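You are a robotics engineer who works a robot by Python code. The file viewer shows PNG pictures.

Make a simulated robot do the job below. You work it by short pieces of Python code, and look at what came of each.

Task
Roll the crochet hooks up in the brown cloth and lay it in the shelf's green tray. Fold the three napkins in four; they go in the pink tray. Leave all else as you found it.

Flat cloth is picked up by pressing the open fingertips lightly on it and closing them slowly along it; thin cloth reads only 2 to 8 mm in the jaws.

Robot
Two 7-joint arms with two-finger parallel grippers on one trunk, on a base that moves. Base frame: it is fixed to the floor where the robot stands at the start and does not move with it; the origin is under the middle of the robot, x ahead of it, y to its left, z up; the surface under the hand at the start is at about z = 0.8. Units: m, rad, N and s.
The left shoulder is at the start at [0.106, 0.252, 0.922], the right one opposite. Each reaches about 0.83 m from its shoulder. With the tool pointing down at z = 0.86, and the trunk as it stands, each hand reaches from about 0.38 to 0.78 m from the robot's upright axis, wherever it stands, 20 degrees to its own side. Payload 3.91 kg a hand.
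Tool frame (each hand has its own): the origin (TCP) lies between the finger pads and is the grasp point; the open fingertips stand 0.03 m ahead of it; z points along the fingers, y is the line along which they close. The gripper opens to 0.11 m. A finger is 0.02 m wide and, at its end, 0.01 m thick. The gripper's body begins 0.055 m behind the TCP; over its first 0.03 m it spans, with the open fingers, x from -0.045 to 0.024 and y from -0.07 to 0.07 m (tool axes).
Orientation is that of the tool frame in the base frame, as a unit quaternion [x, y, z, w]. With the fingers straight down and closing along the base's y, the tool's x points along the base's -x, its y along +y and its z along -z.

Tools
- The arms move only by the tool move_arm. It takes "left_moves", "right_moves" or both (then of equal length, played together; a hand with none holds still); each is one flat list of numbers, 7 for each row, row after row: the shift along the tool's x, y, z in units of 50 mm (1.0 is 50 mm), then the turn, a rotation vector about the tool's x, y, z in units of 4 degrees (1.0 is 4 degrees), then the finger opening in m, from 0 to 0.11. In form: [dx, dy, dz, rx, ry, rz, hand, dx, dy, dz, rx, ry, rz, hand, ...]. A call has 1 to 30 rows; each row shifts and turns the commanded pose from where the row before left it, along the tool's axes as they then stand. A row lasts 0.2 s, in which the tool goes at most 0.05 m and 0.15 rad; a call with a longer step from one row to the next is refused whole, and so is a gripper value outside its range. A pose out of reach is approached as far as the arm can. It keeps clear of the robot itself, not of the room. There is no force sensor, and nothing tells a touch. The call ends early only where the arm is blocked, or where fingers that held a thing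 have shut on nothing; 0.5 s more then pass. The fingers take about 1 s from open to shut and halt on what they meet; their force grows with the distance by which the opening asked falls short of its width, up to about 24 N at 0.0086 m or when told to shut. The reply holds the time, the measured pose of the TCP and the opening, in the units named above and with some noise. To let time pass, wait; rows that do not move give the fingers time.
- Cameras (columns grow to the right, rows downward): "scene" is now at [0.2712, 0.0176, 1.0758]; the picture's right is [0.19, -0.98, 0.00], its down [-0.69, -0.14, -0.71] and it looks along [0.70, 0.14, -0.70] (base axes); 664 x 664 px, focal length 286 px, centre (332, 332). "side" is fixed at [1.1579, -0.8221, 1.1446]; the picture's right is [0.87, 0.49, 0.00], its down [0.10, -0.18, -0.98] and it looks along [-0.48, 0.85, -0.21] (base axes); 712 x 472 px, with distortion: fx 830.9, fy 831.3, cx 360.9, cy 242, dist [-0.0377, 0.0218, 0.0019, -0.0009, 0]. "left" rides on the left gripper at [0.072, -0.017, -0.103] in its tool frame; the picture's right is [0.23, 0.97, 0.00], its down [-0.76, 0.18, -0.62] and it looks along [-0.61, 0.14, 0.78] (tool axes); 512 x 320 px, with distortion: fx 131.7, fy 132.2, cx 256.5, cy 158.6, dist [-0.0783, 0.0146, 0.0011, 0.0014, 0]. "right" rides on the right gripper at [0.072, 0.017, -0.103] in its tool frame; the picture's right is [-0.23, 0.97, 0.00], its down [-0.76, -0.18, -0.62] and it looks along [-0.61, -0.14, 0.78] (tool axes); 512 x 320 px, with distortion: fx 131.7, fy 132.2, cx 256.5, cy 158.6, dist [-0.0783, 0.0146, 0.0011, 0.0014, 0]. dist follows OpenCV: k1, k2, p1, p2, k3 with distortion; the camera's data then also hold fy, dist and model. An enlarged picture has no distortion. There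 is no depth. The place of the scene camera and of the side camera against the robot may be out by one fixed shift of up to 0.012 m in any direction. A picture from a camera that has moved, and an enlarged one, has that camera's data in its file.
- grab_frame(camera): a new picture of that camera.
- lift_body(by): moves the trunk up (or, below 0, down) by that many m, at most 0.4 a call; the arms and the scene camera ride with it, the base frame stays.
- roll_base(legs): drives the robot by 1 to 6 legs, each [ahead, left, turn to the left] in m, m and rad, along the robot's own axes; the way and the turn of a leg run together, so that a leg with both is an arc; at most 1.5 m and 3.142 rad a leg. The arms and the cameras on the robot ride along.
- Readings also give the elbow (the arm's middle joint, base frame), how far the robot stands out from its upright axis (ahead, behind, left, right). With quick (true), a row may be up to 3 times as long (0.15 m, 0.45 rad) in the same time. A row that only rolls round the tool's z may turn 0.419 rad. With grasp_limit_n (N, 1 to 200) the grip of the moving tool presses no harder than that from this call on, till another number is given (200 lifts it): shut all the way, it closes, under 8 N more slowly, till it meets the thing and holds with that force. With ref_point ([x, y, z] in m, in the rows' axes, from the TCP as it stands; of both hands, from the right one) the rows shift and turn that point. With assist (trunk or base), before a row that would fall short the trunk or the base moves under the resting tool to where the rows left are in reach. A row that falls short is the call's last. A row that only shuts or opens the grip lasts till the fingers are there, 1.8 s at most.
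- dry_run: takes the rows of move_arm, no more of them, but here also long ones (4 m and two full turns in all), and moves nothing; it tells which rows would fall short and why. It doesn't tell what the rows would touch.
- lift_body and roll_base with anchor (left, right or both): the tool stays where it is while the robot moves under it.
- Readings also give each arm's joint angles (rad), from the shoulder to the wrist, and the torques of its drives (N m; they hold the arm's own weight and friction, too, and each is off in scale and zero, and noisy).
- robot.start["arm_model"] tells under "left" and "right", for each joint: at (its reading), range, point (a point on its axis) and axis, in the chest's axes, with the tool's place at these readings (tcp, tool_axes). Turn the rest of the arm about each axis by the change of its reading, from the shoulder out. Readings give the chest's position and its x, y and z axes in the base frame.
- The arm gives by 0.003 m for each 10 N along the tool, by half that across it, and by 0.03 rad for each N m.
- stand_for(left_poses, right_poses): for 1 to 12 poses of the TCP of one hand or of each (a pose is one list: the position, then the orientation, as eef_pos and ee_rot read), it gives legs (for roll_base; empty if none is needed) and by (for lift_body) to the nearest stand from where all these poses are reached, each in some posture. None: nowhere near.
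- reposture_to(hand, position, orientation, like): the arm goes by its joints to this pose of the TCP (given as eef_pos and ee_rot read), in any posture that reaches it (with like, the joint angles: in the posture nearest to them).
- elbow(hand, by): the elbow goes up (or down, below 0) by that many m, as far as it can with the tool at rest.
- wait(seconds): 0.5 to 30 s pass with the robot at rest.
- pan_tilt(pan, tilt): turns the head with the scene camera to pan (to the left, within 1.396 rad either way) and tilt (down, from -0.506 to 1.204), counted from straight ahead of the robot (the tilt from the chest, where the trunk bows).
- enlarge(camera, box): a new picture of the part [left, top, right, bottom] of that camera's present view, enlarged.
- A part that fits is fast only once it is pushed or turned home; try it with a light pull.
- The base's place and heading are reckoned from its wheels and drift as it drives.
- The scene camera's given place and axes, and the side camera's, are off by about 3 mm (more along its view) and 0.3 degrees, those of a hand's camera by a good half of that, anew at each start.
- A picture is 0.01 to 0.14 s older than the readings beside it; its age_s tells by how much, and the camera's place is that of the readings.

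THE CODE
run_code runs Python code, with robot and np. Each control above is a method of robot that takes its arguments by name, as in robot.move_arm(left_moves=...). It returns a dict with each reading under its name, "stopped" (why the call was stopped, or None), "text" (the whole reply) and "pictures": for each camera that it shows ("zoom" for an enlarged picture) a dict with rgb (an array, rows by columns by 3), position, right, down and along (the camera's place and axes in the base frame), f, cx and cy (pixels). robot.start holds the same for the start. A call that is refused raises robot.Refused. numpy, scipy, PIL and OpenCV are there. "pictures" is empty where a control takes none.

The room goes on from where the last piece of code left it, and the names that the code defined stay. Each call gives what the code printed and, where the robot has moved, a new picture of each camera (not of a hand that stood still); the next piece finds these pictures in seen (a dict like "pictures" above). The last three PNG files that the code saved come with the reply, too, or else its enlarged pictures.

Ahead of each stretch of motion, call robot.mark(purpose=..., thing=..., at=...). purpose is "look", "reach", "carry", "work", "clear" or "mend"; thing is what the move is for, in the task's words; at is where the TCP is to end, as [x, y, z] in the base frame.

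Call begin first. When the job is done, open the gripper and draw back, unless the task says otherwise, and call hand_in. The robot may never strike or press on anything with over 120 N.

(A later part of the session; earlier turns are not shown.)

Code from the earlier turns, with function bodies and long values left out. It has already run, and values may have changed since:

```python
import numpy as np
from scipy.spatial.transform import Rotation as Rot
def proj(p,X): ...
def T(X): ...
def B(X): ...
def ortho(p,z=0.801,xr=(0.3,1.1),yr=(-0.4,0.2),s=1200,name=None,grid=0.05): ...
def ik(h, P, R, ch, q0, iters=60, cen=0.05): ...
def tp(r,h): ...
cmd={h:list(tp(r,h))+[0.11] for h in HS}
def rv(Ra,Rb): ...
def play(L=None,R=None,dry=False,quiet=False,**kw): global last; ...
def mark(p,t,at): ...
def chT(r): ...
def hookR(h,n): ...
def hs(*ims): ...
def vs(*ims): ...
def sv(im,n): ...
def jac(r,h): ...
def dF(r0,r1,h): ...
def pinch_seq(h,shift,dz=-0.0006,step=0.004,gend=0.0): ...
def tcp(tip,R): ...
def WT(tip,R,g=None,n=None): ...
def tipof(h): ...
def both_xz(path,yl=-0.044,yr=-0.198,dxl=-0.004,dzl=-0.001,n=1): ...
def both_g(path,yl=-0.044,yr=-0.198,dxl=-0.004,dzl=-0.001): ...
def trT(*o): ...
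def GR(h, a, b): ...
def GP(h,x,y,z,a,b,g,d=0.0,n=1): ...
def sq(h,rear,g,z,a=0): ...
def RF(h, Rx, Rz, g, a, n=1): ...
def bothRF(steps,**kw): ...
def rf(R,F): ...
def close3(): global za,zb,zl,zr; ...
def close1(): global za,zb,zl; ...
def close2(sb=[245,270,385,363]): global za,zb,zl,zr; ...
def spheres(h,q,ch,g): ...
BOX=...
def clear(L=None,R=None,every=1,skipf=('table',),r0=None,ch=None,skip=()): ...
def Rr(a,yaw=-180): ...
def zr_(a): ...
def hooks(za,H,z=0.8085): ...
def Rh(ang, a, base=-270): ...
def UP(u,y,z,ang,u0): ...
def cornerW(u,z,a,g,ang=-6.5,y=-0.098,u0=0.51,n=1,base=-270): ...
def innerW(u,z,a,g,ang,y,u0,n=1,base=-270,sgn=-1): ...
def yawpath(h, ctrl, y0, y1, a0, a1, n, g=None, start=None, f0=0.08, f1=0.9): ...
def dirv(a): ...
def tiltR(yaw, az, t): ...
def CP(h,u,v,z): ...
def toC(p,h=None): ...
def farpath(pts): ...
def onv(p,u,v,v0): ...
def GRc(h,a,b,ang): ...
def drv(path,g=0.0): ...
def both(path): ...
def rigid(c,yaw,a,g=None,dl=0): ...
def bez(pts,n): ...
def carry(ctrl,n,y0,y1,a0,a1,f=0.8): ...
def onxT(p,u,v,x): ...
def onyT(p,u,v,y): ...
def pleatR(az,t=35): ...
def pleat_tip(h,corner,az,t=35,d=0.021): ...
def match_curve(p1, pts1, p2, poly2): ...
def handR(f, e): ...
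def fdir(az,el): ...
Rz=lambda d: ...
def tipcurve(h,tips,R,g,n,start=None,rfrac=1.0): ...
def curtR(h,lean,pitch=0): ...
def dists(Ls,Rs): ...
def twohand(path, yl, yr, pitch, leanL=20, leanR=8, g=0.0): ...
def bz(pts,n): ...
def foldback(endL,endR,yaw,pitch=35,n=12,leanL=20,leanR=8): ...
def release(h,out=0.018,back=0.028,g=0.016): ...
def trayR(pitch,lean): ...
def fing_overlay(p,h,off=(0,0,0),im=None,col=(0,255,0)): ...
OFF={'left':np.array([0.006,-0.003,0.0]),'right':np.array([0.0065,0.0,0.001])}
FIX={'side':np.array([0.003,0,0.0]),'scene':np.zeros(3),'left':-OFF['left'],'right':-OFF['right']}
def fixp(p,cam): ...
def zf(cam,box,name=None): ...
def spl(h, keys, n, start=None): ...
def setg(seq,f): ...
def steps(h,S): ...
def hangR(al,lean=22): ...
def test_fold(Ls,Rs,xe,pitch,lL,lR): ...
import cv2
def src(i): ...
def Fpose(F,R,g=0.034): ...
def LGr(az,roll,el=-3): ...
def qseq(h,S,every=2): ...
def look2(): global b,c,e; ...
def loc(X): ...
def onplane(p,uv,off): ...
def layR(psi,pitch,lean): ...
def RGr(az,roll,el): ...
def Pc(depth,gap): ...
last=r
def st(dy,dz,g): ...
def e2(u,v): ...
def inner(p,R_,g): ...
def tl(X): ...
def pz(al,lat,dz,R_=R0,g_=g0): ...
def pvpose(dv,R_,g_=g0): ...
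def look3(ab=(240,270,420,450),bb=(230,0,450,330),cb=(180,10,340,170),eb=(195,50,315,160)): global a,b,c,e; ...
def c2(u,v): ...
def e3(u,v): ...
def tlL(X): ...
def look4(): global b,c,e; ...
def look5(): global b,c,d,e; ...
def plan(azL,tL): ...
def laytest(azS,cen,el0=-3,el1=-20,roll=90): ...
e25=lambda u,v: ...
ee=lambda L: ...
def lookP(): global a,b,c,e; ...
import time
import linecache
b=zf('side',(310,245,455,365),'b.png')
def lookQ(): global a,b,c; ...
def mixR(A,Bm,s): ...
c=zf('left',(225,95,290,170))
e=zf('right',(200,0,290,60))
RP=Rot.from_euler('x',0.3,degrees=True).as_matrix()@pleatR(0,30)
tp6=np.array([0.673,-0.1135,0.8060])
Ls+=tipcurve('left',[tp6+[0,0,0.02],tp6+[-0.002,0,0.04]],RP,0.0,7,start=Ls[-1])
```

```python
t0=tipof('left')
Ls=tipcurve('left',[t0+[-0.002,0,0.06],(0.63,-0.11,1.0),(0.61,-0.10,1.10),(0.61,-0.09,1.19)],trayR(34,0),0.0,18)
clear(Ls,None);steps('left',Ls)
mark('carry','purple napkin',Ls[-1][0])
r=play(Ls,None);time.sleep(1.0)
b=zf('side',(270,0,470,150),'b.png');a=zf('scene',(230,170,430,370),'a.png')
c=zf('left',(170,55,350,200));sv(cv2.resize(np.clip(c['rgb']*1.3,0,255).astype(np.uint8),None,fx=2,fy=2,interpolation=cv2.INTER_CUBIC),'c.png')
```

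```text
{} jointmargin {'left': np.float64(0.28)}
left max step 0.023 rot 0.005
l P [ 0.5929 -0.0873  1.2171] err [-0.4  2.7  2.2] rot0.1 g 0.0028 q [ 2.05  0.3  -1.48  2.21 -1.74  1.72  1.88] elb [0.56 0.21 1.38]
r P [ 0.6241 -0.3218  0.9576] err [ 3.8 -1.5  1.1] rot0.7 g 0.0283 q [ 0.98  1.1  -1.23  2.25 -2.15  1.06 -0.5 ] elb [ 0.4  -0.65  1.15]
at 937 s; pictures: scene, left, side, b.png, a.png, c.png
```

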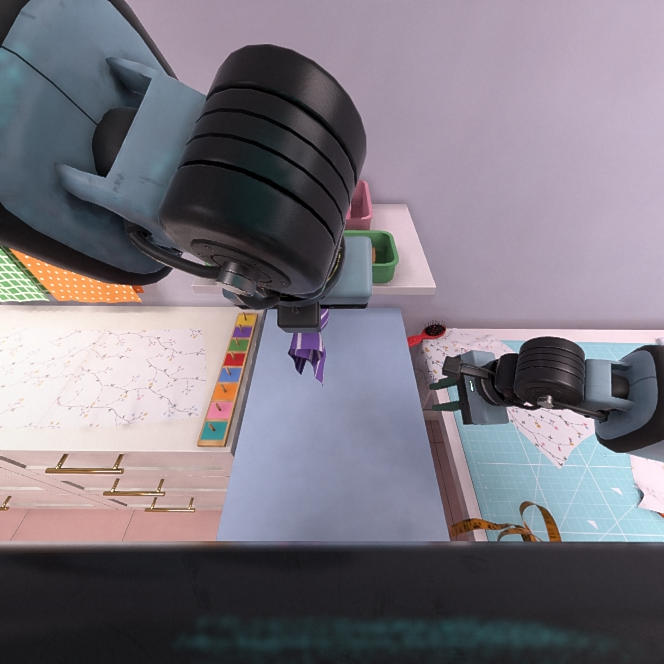

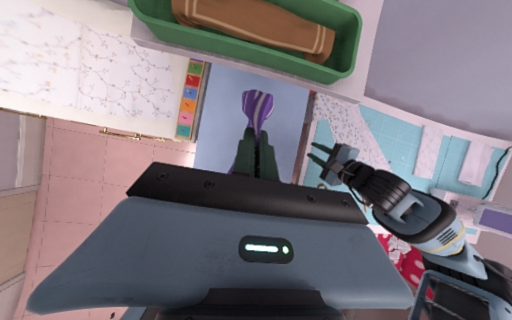

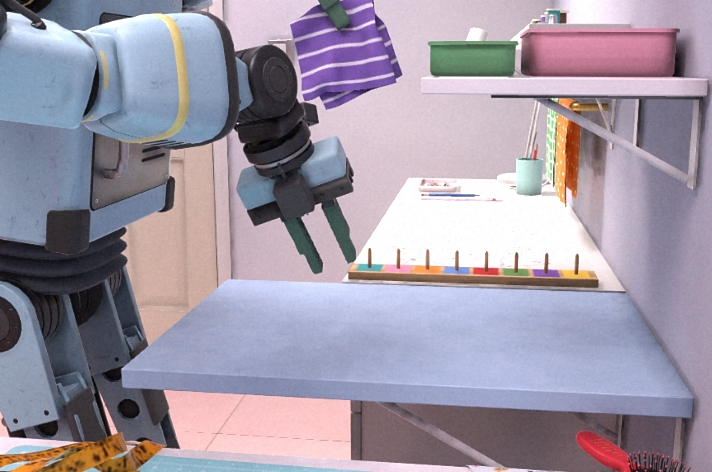

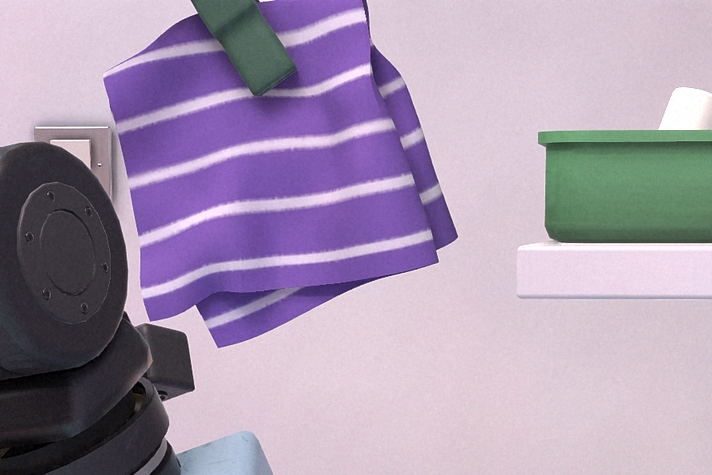

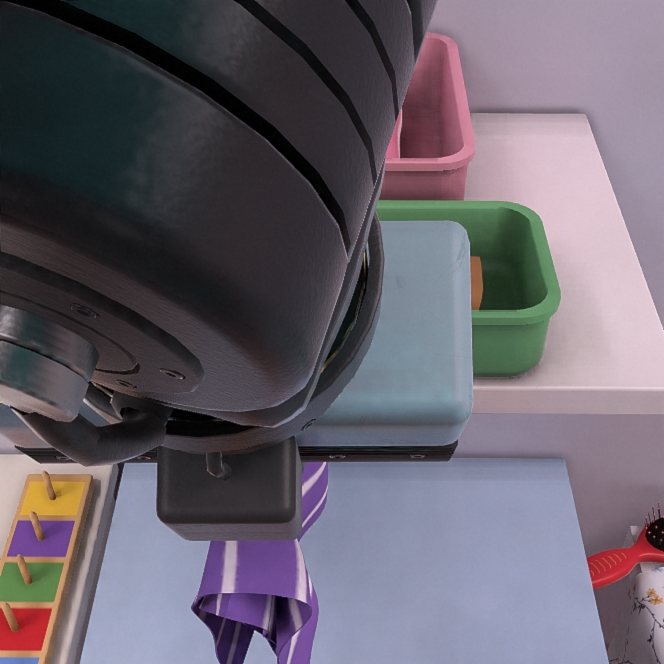

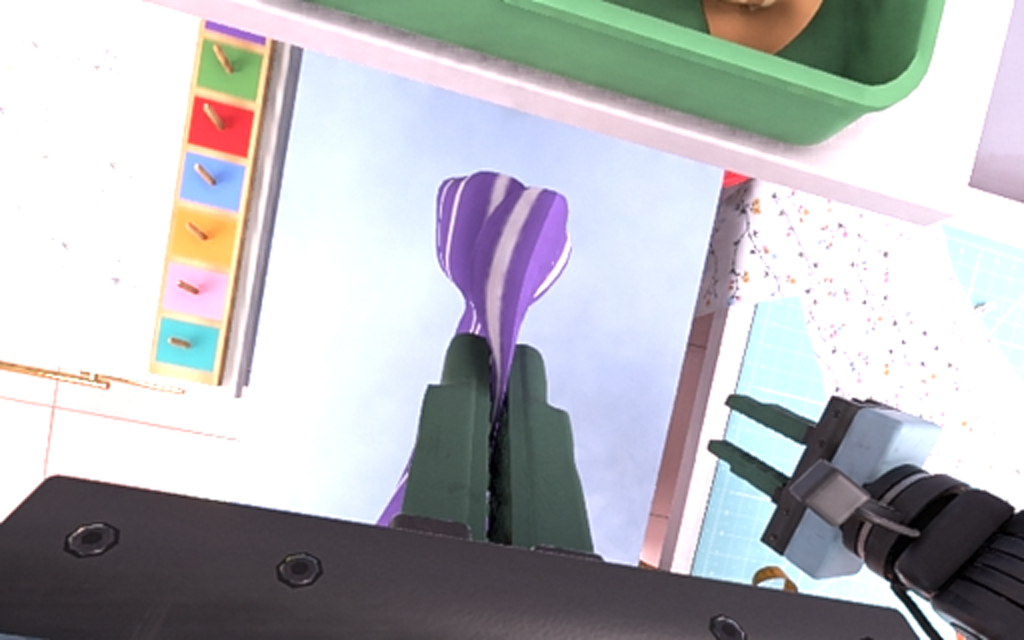

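```python
b=zf('side',(285,20,415,120),'b.png');a=zf('scene',(270,310,350,395),'a.png')
e=zf('right',(0,0,512,320));sv(cv2.resize(e['rgb'],None,fx=2,fy=2,interpolation=cv2.INTER_CUBIC),'c.png')
```

```text
at 937 s; pictures: b.png, a.png, c.png
```

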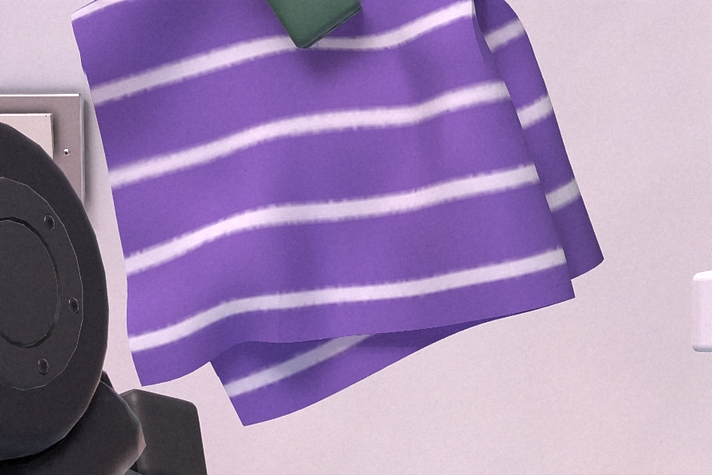

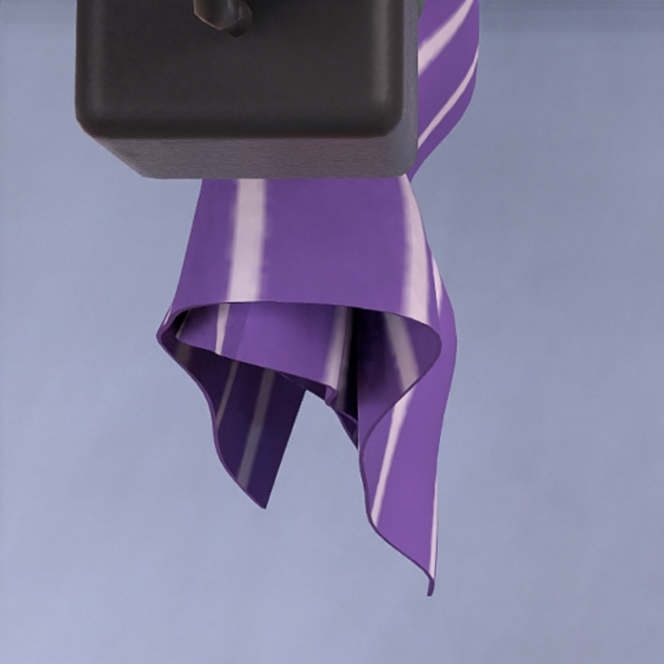

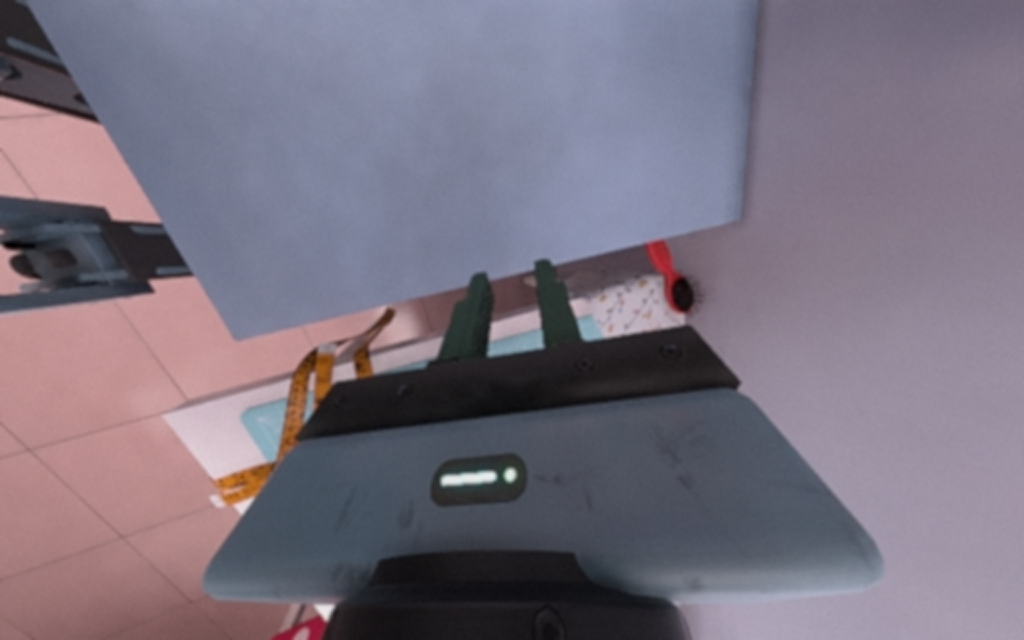

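```python
print('outerR',trT((b,142,385),(a,432,595)))
print('innerR',trT((b,245,425),(a,357,447)))
for y in (-0.065,-0.075,-0.085):
    p=onyT(a,265,507,y);print('outerL?',p,proj(b,np.array([B(p)])))
print('spineR',onyT(b,574,297,-0.10),'spineL',onyT(b,603,260,-0.075))
print(tipof('left'))
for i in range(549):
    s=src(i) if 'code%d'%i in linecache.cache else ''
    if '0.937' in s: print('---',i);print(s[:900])
```

```text
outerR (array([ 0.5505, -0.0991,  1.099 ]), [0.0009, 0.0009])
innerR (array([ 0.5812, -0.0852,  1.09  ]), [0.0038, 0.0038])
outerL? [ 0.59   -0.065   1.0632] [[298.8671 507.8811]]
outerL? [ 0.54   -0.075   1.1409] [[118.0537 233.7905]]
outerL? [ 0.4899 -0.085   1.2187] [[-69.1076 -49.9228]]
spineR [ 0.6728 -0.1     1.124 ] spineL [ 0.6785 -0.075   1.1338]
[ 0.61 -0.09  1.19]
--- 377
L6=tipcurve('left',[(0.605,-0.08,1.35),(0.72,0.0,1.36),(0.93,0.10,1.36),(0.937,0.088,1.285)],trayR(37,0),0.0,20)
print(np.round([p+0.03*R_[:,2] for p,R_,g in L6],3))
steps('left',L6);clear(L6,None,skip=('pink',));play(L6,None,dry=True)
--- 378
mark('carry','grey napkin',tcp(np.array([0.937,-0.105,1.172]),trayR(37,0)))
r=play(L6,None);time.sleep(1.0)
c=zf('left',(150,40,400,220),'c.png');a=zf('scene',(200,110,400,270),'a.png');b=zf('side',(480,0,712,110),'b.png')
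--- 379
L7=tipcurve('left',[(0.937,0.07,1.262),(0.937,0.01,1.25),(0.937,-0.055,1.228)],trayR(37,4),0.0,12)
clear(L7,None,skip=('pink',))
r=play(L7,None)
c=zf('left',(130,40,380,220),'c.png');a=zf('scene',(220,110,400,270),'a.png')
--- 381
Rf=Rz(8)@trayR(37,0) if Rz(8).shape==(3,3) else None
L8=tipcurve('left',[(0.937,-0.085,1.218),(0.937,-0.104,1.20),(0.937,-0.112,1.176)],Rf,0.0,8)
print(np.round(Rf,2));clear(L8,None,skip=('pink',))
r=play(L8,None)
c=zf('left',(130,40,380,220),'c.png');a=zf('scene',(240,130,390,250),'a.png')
at 937 s; pictures: none, as the robot has not moved
```

```python
for pit in (24,28,31):
    L6=tipcurve('left',[(0.605,-0.08,1.35),(0.72,0.0,1.36),(0.915,0.10,1.36),(0.92,0.088,1.295)],trayR(pit,0),0.0,20)
    L7=tipcurve('left',[(0.92,0.07,1.27),(0.92,0.01,1.258),(0.92,-0.055,1.24)],trayR(pit,4),0.0,12,start=L6[-1])
    L8=tipcurve('left',[(0.92,-0.085,1.23),(0.92,-0.10,1.21),(0.92,-0.108,1.19)],trayR(pit,0),0.0,8,start=L7[-1])
    print(pit);clear(L6+L7+L8,None,skip=('pink',));play(L6+L7+L8,None,dry=True)
```

```text
24
{} jointmargin {'left': np.float64(0.23)}
40 rows: every row is in reach
28
{} jointmargin {'left': np.float64(0.32)}
40 rows: every row is in reach
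31
{} jointmargin {'left': np.float64(0.32)}
40 rows: every row is in reach
at 937 s; pictures: scene, side
```

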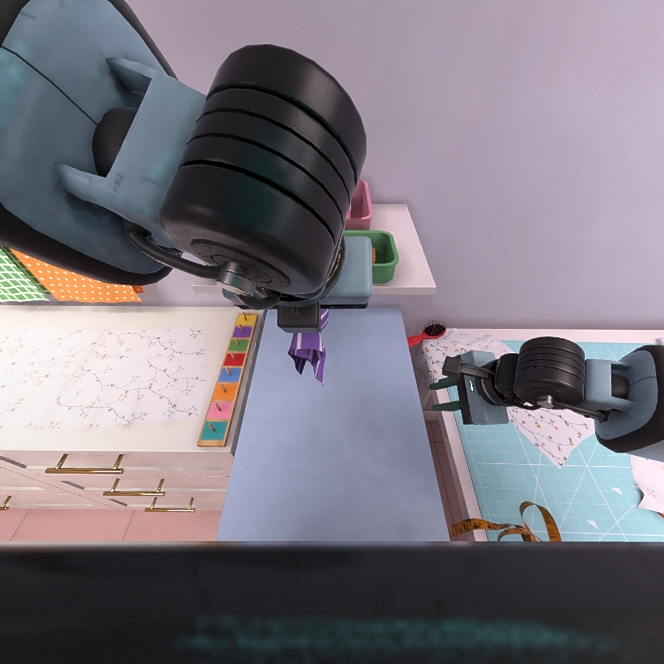

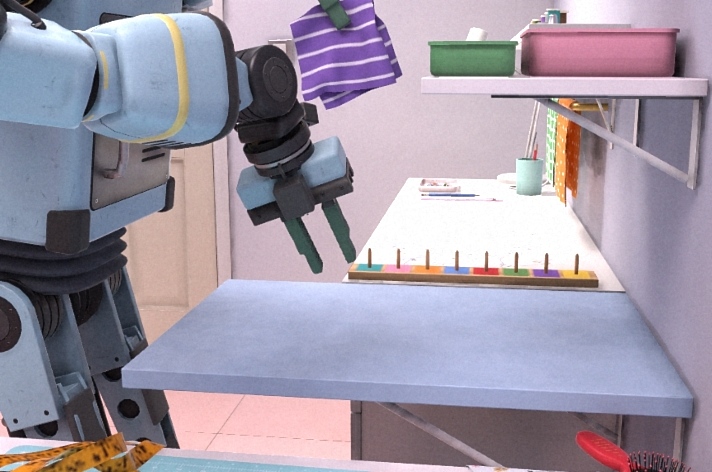

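```python
L6=tipcurve('left',[(0.605,-0.08,1.35),(0.72,0.0,1.37),(0.915,0.10,1.37),(0.922,0.088,1.292)],trayR(25,0),0.0,20)
steps('left',L6);clear(L6,None,skip=('pink',))
mark('carry','purple napkin',tcp(np.array([0.922,-0.105,1.19]),trayR(25,0)))
r=play(L6,None);time.sleep(1.0)
c=zf('left',(170,40,420,220),'c.png');a=zf('scene',(220,120,400,270),'a.png');b=zf('side',(480,0,712,110),'b.png')
```

```text
left max step 0.029 rot 0.009
{} jointmargin {'left': np.float64(0.32)}
l P [0.9087 0.0914 1.3199] err [-0.6  3.4  0.7] rot0.5 g 0.0028 q [ 2.05  0.28 -1.46  0.76 -1.68  1.57  0.47] elb [0.57 0.2  1.38]
r P [ 0.6239 -0.3219  0.958 ] err [ 3.5 -1.6  1.5] rot0.8 g 0.0283 q [ 0.98  1.1  -1.23  2.26 -2.15  1.06 -0.5 ] elb [ 0.4  -0.65  1.15]
at 942 s; pictures: scene, left, side, c.png, a.png, b.png
```

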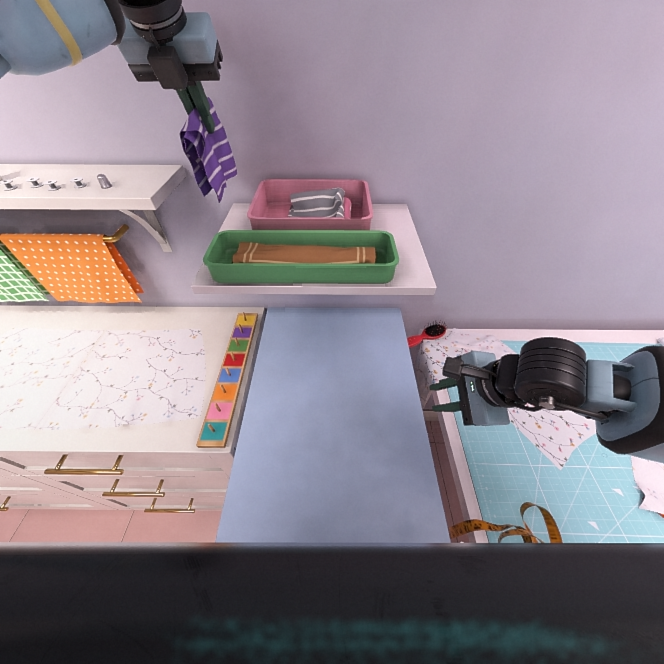

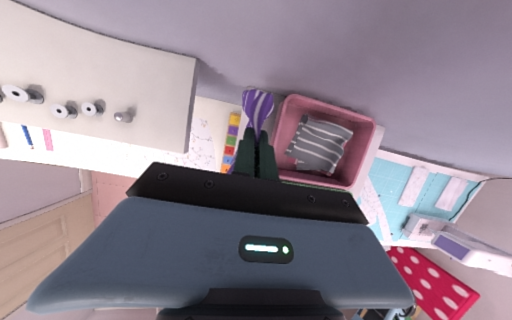

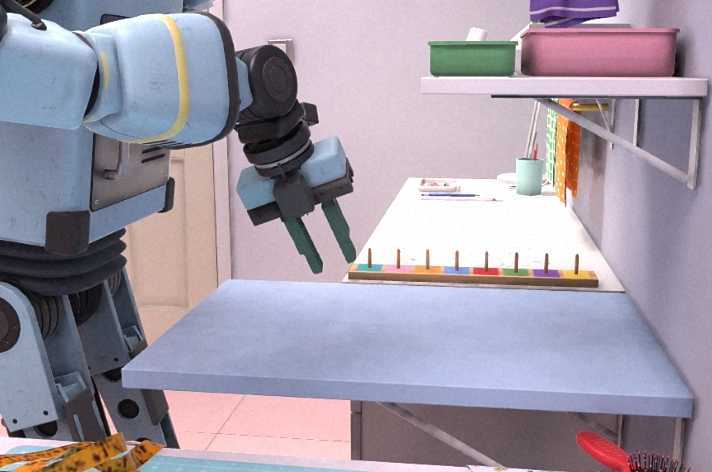

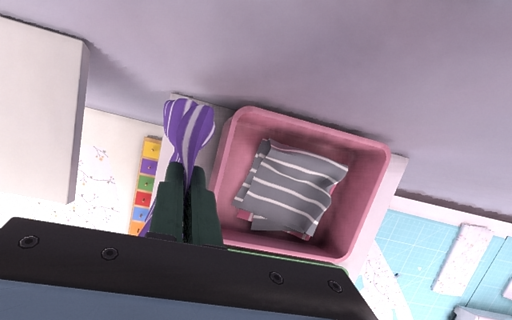

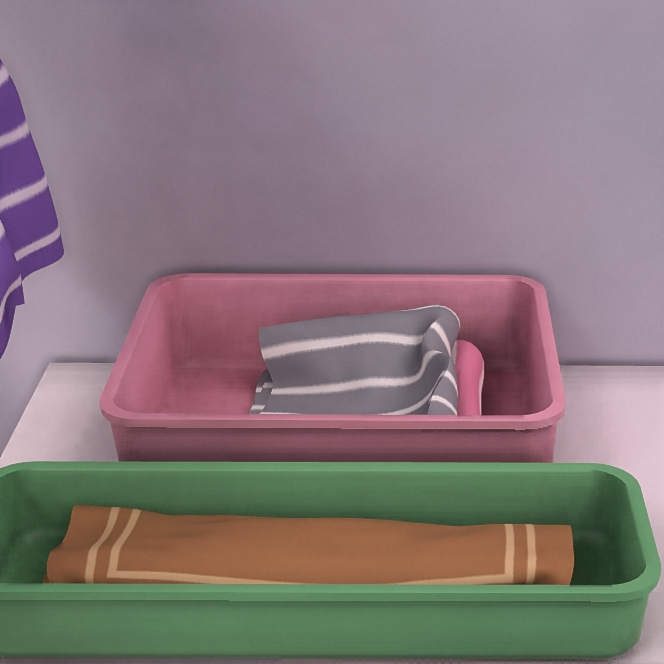

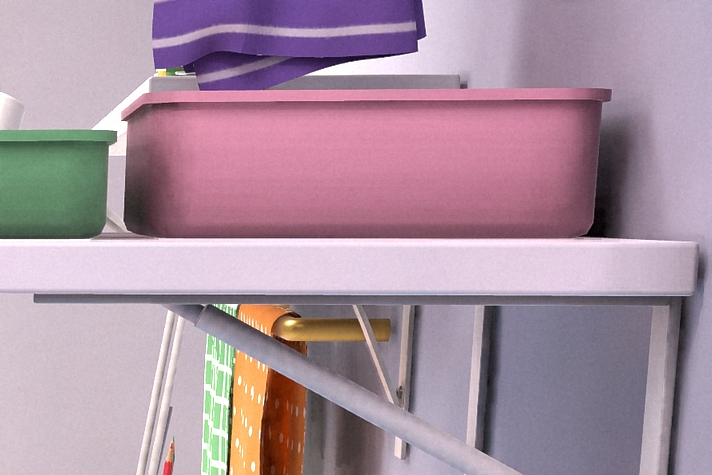

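```python
cz=zf('left',(275,105,365,185));sv(cv2.resize(np.clip(cz['rgb']*1.3,0,255).astype(np.uint8),None,fx=2,fy=2,interpolation=cv2.INTER_CUBIC),'c.png')
i1=ortho(cz,1.152,(0.83,1.01),(-0.18,0.04),4000,None,0.02);sv(np.clip(i1*1.3,0,255).astype(np.uint8),'a.png')
d=zf('scene',(170,90,250,210),'b.png')
```

```text
at 942 s; pictures: c.png, a.png, b.png
```

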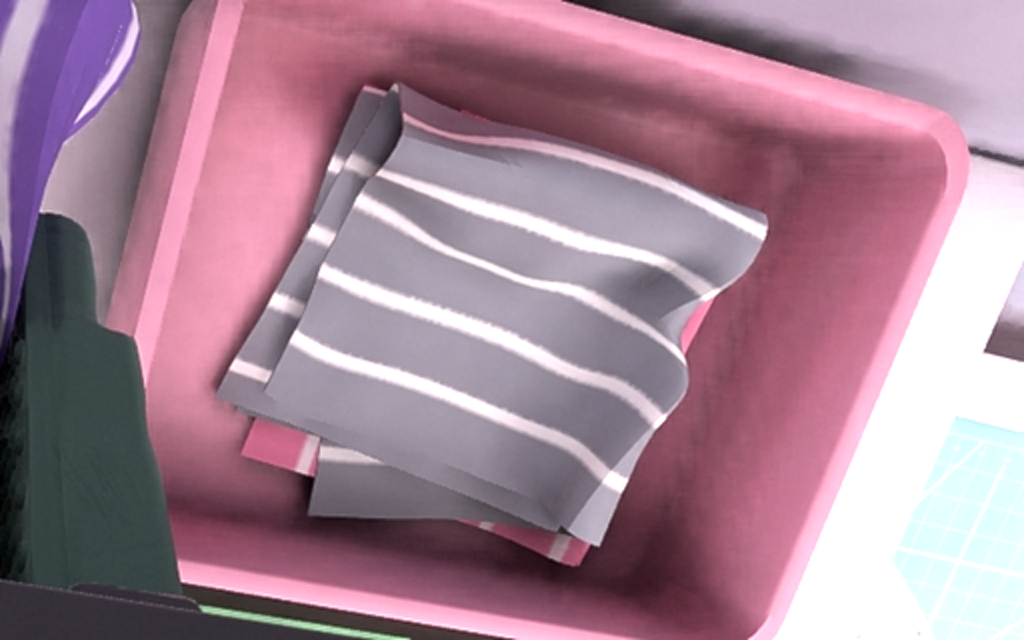

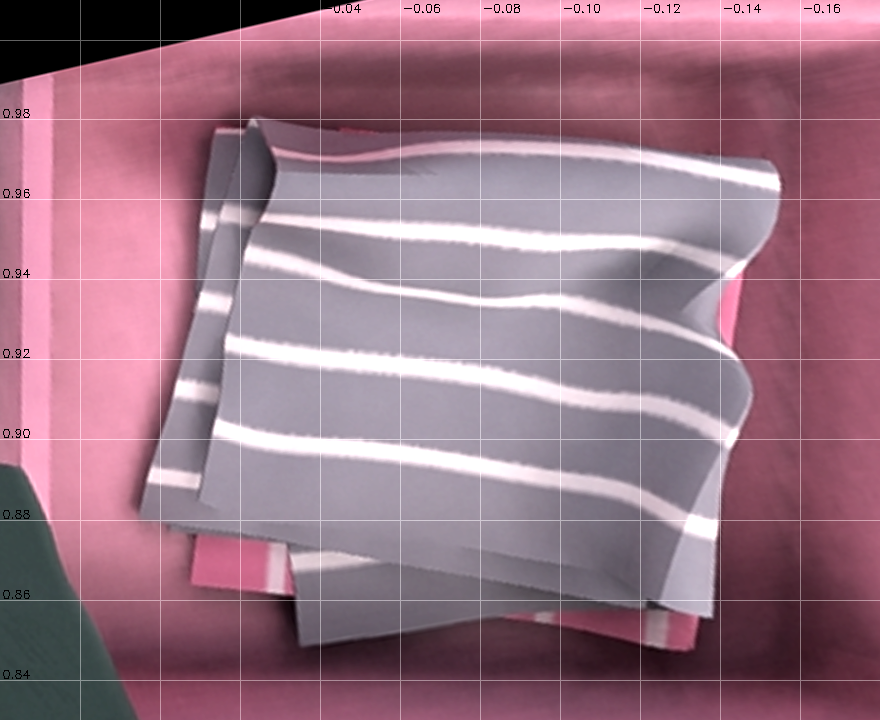

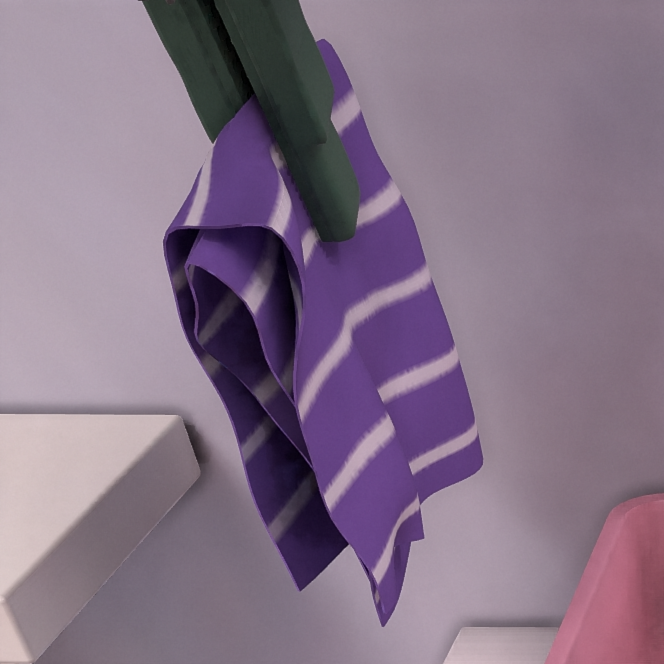

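```python
print(FIX); print(BOX)
cz=zf('left',(265,90,385,200))
i1=ortho(cz,1.19,(0.81,1.02),(-0.20,0.06),3000,None,0.02);sv(np.clip(i1*1.3,0,255).astype(np.uint8),'a.png')
cy=zf('left',(280,150,330,185));sv(cv2.resize(np.clip(cy['rgb']*1.5,0,255).astype(np.uint8),None,fx=2,fy=2,interpolation=cv2.INTER_CUBIC),'c.png')
print(T(cz['position']))
ch=chT(last);q0=np.array(last['right_joint angles'])
for pit in (8,12,16):
  for lean in (10,15,20,25):
    out=[]
    for y in (-0.05,-0.025):
        R_=Rot.from_euler('x',lean,degrees=True).as_matrix()@pleatR(0,pit)
        best=9
        for qs in (q0,np.array([2.0,0.3,-1.5,0.8,-1.7,1.5,0.5]),np.array([1.5,0.8,-1.2,0.8,-2.0,1.2,0.5])):
            q,e_,m_=ik('right',tcp(np.array([0.868,y,1.148]),R_),R_,ch,qs,80);best=min(best,e_)
        out.append(round(best,4))
    print(pit,lean,np.round(R_[:,2],2),out)
```

```text
{'side': array([0.003, 0.   , 0.   ]), 'scene': array([0., 0., 0.]), 'left': array([-0.006,  0.003, -0.   ]), 'right': array([-0.0065, -0.    , -0.001 ])}
{'shelf': ([0.711, -0.277, 1.114], [1.011, 0.117, 1.132]), 'table': ([0.372, -0.323, 0.77], [1.011, 0.095, 0.8]), 'wall': ([1.011, -2, 0], [1.2, 2, 3]), 'pegs': ([0.58, 0.12, 0.8], [1.0, 0.2, 0.852]), 'cab': ([0.55, 0.1, 0], [1.011, 1.5, 0.8]), 'brR': ([0.79, -0.267, 1.09], [1.011, -0.247, 1.114]), 'brL': ([0.79, 0.076, 1.09], [1.011, 0.096, 1.114]), 'stR': ([0.9, -0.267, 1.01], [1.011, -0.247, 1.114]), 'stL': ([0.9, 0.076, 1.01], [1.011, 0.096, 1.114]), 'green': ([0.72, -0.211, 1.132], [0.828, 0.084, 1.173]), 'pink': ([0.823, -0.18, 1.132], [0.99, 0.039, 1.189]), 'pn': ([0.833, -0.18, 1.132], [0.843, 0.04, 1.191]), 'pf': ([0.998, -0.18, 1.132], [1.008, 0.04, 1.191]), 'pl': ([0.833, 0.032, 1.132], [1.008, 0.041, 1.191]), 'pr': ([0.833, -0.183, 1.132], [1.008, -0.174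, 1.191])}
[0.9258 0.1111 1.4444]
8 10 [ 0.14  0.17 -0.98] [np.float64(0.004), np.float64(0.023)]
8 15 [ 0.14  0.26 -0.96] [np.float64(0.0), np.float64(0.0069)]
8 20 [ 0.14  0.34 -0.93] [np.float64(0.0), np.float64(0.0)]
8 25 [ 0.14  0.42 -0.9 ] [np.float64(0.0), np.float64(0.0)]
12 10 [ 0.21  0.17 -0.96] [np.float64(0.0), np.float64(0.0016)]
12 15 [ 0.21  0.25 -0.94] [np.float64(0.0), np.float64(0.0)]
12 20 [ 0.21  0.33 -0.92] [np.float64(0.0), np.float64(0.0)]
12 25 [ 0.21  0.41 -0.89] [np.float64(0.0), np.float64(0.0)]
16 10 [ 0.28  0.17 -0.95] [np.float64(0.0), np.float64(0.0)]
16 15 [ 0.28  0.25 -0.93] [np.float64(0.0), np.float64(0.0)]
16 20 [ 0.28  0.33 -0.9 ] [np.float64(0.0), np.float64(0.0)]
16 25 [ 0.28  0.41 -0.87] [np.float64(0.0), np.float64(0.0)]
at 942 s; pictures: a.png, c.png
```

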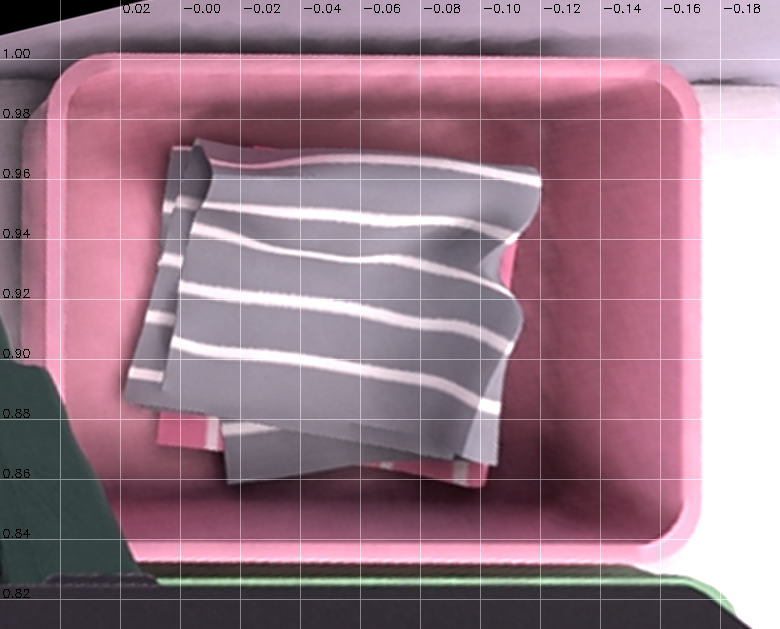

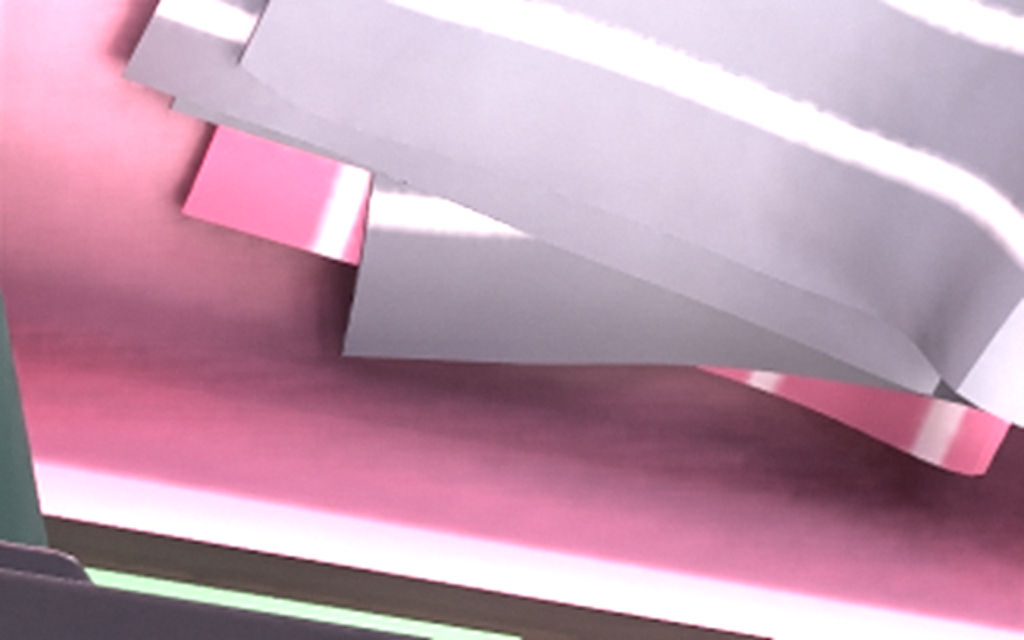

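```python
RN=Rot.from_euler('x',14,degrees=True).as_matrix()@pleatR(0,13)
cpt=np.array([-0.007,0.008,0.03])
def cpose(c,R_=None,g=0.0):
    R_=RN if R_ is None else R_
    return (np.array(c,float)+OFF['right']-R_@cpt,R_,g)
print(np.round(cmd['right'][1],2),np.degrees(np.linalg.norm(rv(cmd['right'][1],RN))))
Ph=cpose((0.857,-0.047,1.175))[0];th=Ph+0.03*RN[:,2];print(th)
Rm1=Rot.from_euler('x',25,degrees=True).as_matrix()@Rz(25)@pleatR(0,35)
Rm2=Rot.from_euler('x',18,degrees=True).as_matrix()@Rz(4)@pleatR(0,24)
Rs=spl('right',[(8,(0.635,-0.26,1.10),Rm1),(13,(0.68,-0.19,1.225),mixR(Rm1,Rm2,0.6)),(18,(0.80,-0.09,1.255),Rm2),(22,th+[-0.004,-0.003,0.04],RN),(25,th,RN)],25)
Rs=setg(Rs,lambda i:max(0.0,0.03-0.004*i))
steps('right',Rs);print(clear(None,Rs,skip=('pink',)));play(None,Rs,dry=True)
print(np.round([p+0.03*R_[:,2] for p,R_,g in Rs],3))
```

```text
[[-0.12  0.94  0.32]
 [ 0.94  0.    0.34]
 [ 0.32  0.34 -0.88]] 95.45009971217223
[ 0.8703 -0.0396  1.1795]
right max step 0.034 rot 0.201
{('right', 'green'): (np.float64(0.03), 24, 'fing'), ('right', 'pn'): (np.float64(0.012), 24, 'fing'), 'arms': (np.float64(0.031), 21, 'body', 'body')} jointmargin {'right': np.float64(0.01)}
{'left': array([ 2.049,  0.281, -1.463,  0.757, -1.682,  1.573,  0.473]), 'right': array([ 1.9199, -0.2003, -1.5555,  0.5013, -1.4098,  1.4161,  0.7472])}
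25 rows: right hand would fall short: row 23 (row 23: the arm would meet the robot's body; short by 0.011 m and 0.0 rad; another posture of the arm reaches the last pose; with assist the robot looks for a place from which the rows are in reach)
[[ 0.63  -0.307  0.942]
 [ 0.63  -0.303  0.958]
 [ 0.63  -0.298  0.977]
 [ 0.63  -0.292  0.998]
 [ 0.63  -0.286  1.021]
 [ 0.631 -0.278  1.046]
 [ 0.632 -0.27   1.072]
 [ 0.635 -0.26   1.1  ]
 [ 0.639 -0.249  1.128]
 [ 0.644 -0.237  1.156]
 [ 0.653 -0.223  1.182]
 [ 0.664 -0.207  1.206]
 [ 0.68  -0.19   1.225]
 [ 0.7   -0.171  1.24 ]
 [ 0.724 -0.15   1.249]
 [ 0.749 -0.129  1.255]
 [ 0.775 -0.109  1.257]
 [ 0.8   -0.09   1.255]
 [ 0.823 -0.073  1.25 ]
 [ 0.842 -0.06   1.243]
 [ 0.857 -0.049  1.233]
 [ 0.866 -0.043  1.219]
 [ 0.87  -0.04   1.204]
 [ 0.87  -0.04   1.19 ]
 [ 0.87  -0.04   1.179]]
at 942 s; pictures: scene, side
```

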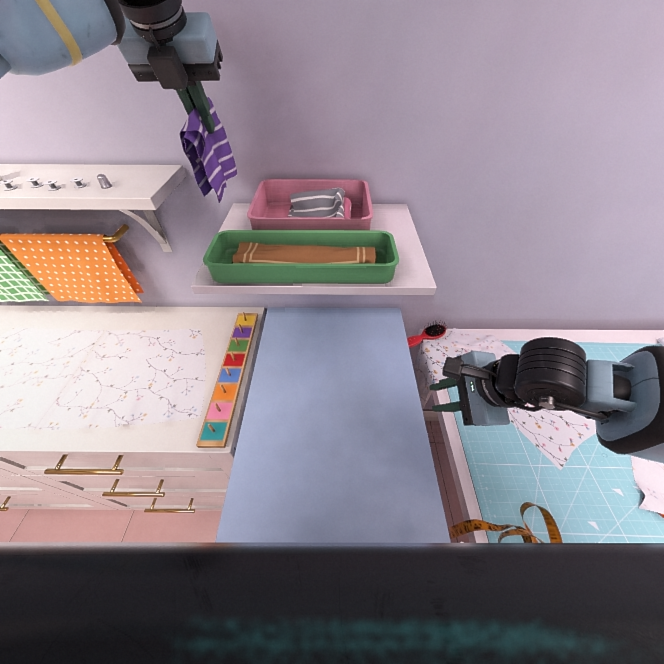

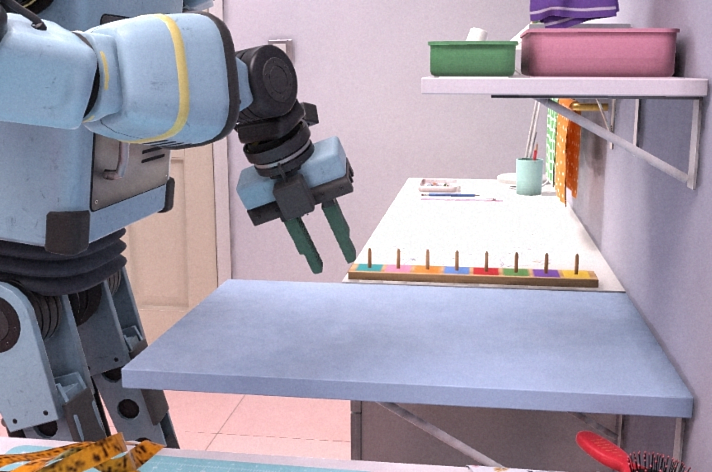

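```python
d=zf('scene',(170,90,250,210));b=zf('side',(480,0,712,110))
print('outerR',trT((b,153,68),(d,375,578)))
print('innerR',trT((b,201,91),(d,384,626)))
print('spineR',trT((b,417,52),(d,482,466)))
for y in (0.09,0.10,0.11): print(onyT(d,301,590,y))
print(tipof('left'),tp(last,'left')[0]+0.03*tp(last,'left')[1][:,2])
```

```text
outerR (array([0.8539, 0.0863, 1.2143]), [0.0038, 0.0038])
innerR (array([0.8748, 0.0946, 1.1974]), [0.0031, 0.0031])
spineR (array([0.973 , 0.0805, 1.2127]), [0.0046, 0.0046])
[0.8099 0.09   1.2337]
[0.8324 0.1    1.224 ]
[0.8549 0.11   1.2143]
[0.922 0.088 1.292] [0.9212 0.0913 1.2926]
at 942 s; pictures: 1937_zoom.png, 1938_zoom.png
```

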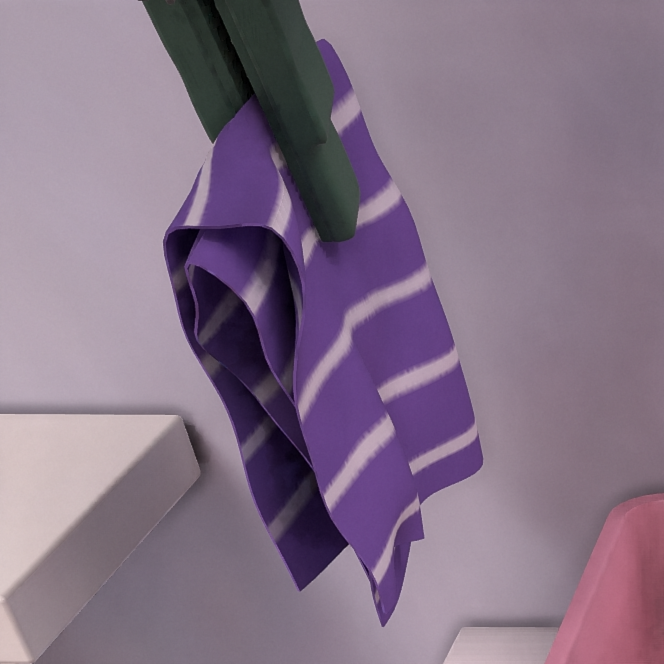

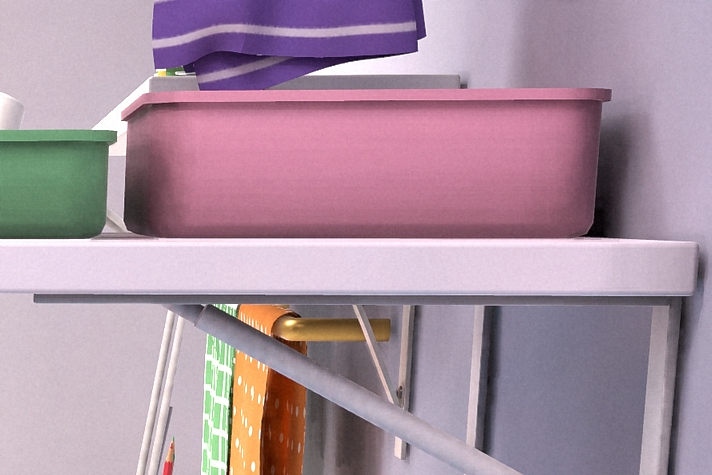

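```python
L7=tipcurve('left',[(0.931,0.08,1.245),(0.932,0.02,1.238),(0.932,-0.038,1.218)],trayR(26,0),0.0,12)
clear(L7,None,skip=('pink',));steps('left',L7)
mark('carry','purple napkin',tcp(np.array([0.932,-0.078,1.178]),trayR(28,0)))
r=play(L7,None)
c=zf('left',(130,40,380,220));sv(cv2.resize(np.clip(c['rgb']*1.2,0,255).astype(np.uint8),None,fx=2,fy=2,interpolation=cv2.INTER_CUBIC),'c.png');a=zf('scene',(225,120,385,260),'a.png');b=zf('side',(490,0,700,100),'b.png')
```

```text
{} jointmargin {'left': np.float64(0.44)}
left max step 0.015 rot 0.002
l P [ 0.9188 -0.0358  1.2453] err [-0.1  2.2  0.3] rot0.4 g 0.0028 q [ 1.94  0.04 -1.5   0.7  -1.74  1.45  0.65] elb [0.58 0.13 1.34]
r P [ 0.6241 -0.3219  0.9577] err [ 3.7 -1.7  1.2] rot0.8 g 0.0283 q [ 0.98  1.1  -1.23  2.26 -2.15  1.06 -0.5 ] elb [ 0.4  -0.65  1.15]
at 945 s; pictures: scene, left, side, c.png, a.png, b.png
```

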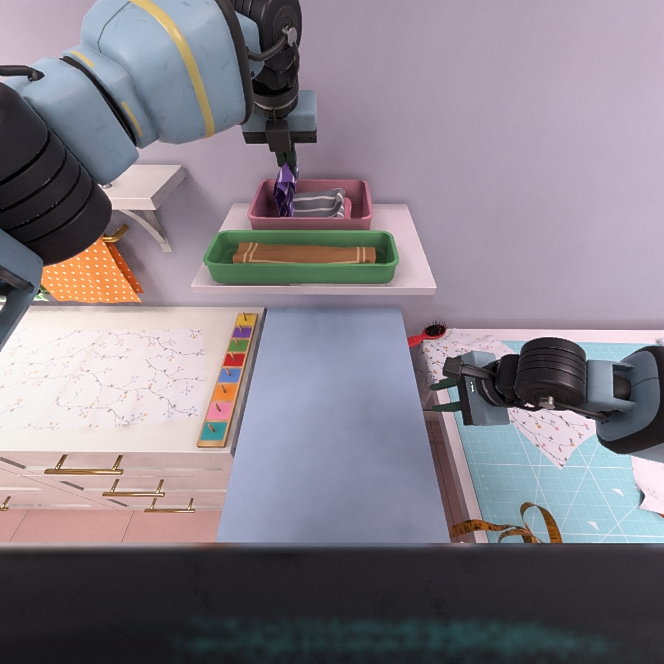

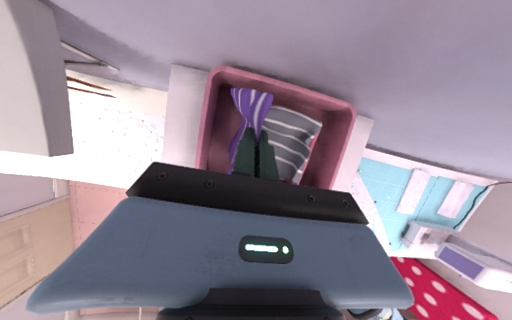

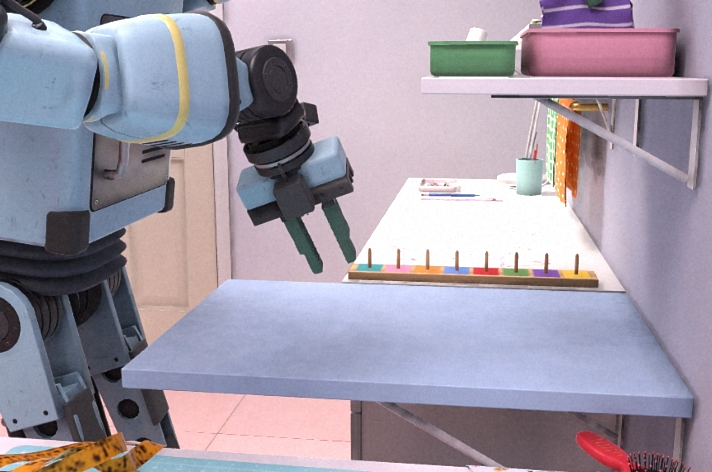

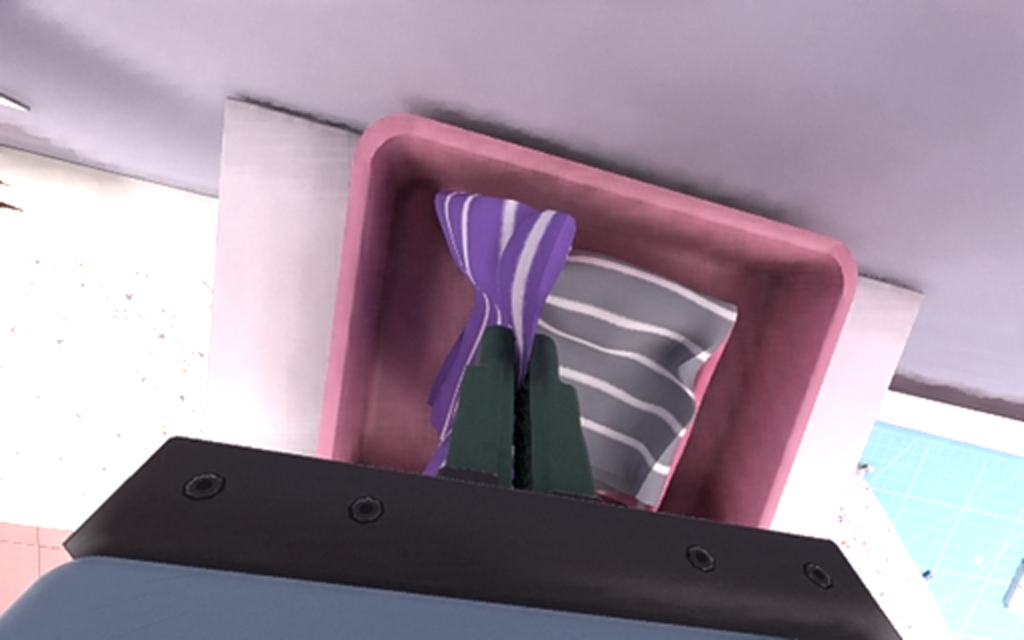

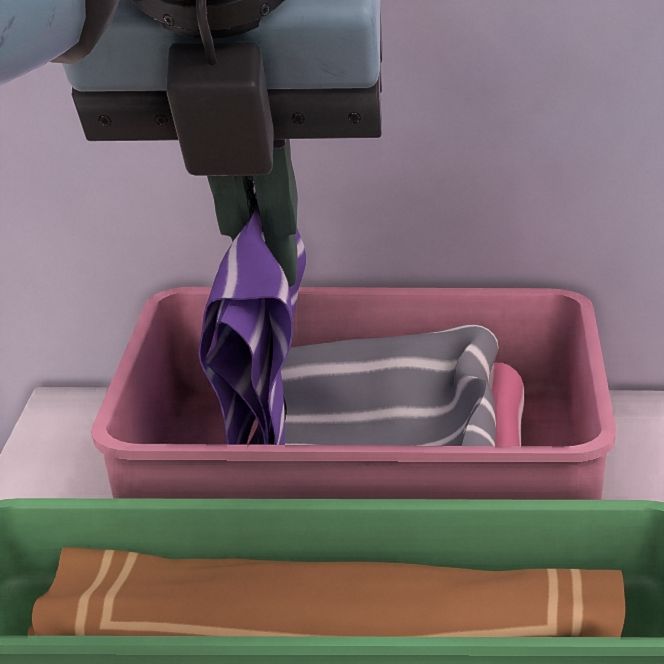

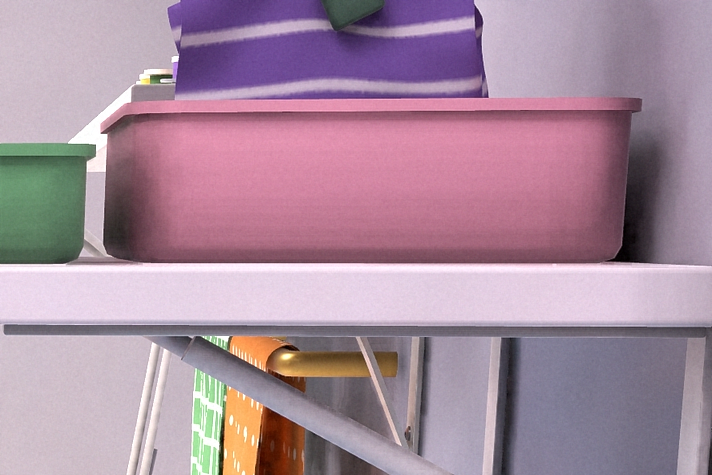

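```python
cz=zf('left',(205,75,305,180));sv(cv2.resize(np.clip(255*(cz['rgb']/255.)**0.6,0,255).astype(np.uint8),None,fx=2,fy=2,interpolation=cv2.INTER_CUBIC),'c.png')
i1=ortho(cz,1.142,(0.83,1.01),(-0.10,0.05),4000,None,0.02);sv(np.clip(255*(i1/255.)**0.6,0,255).astype(np.uint8),'b.png')
a=zf('scene',(255,160,325,225));sv(np.clip(255*(a['rgb']/255.)**0.65,0,255).astype(np.uint8),'a.png')
```

```text
at 945 s; pictures: c.png, b.png, a.png
```

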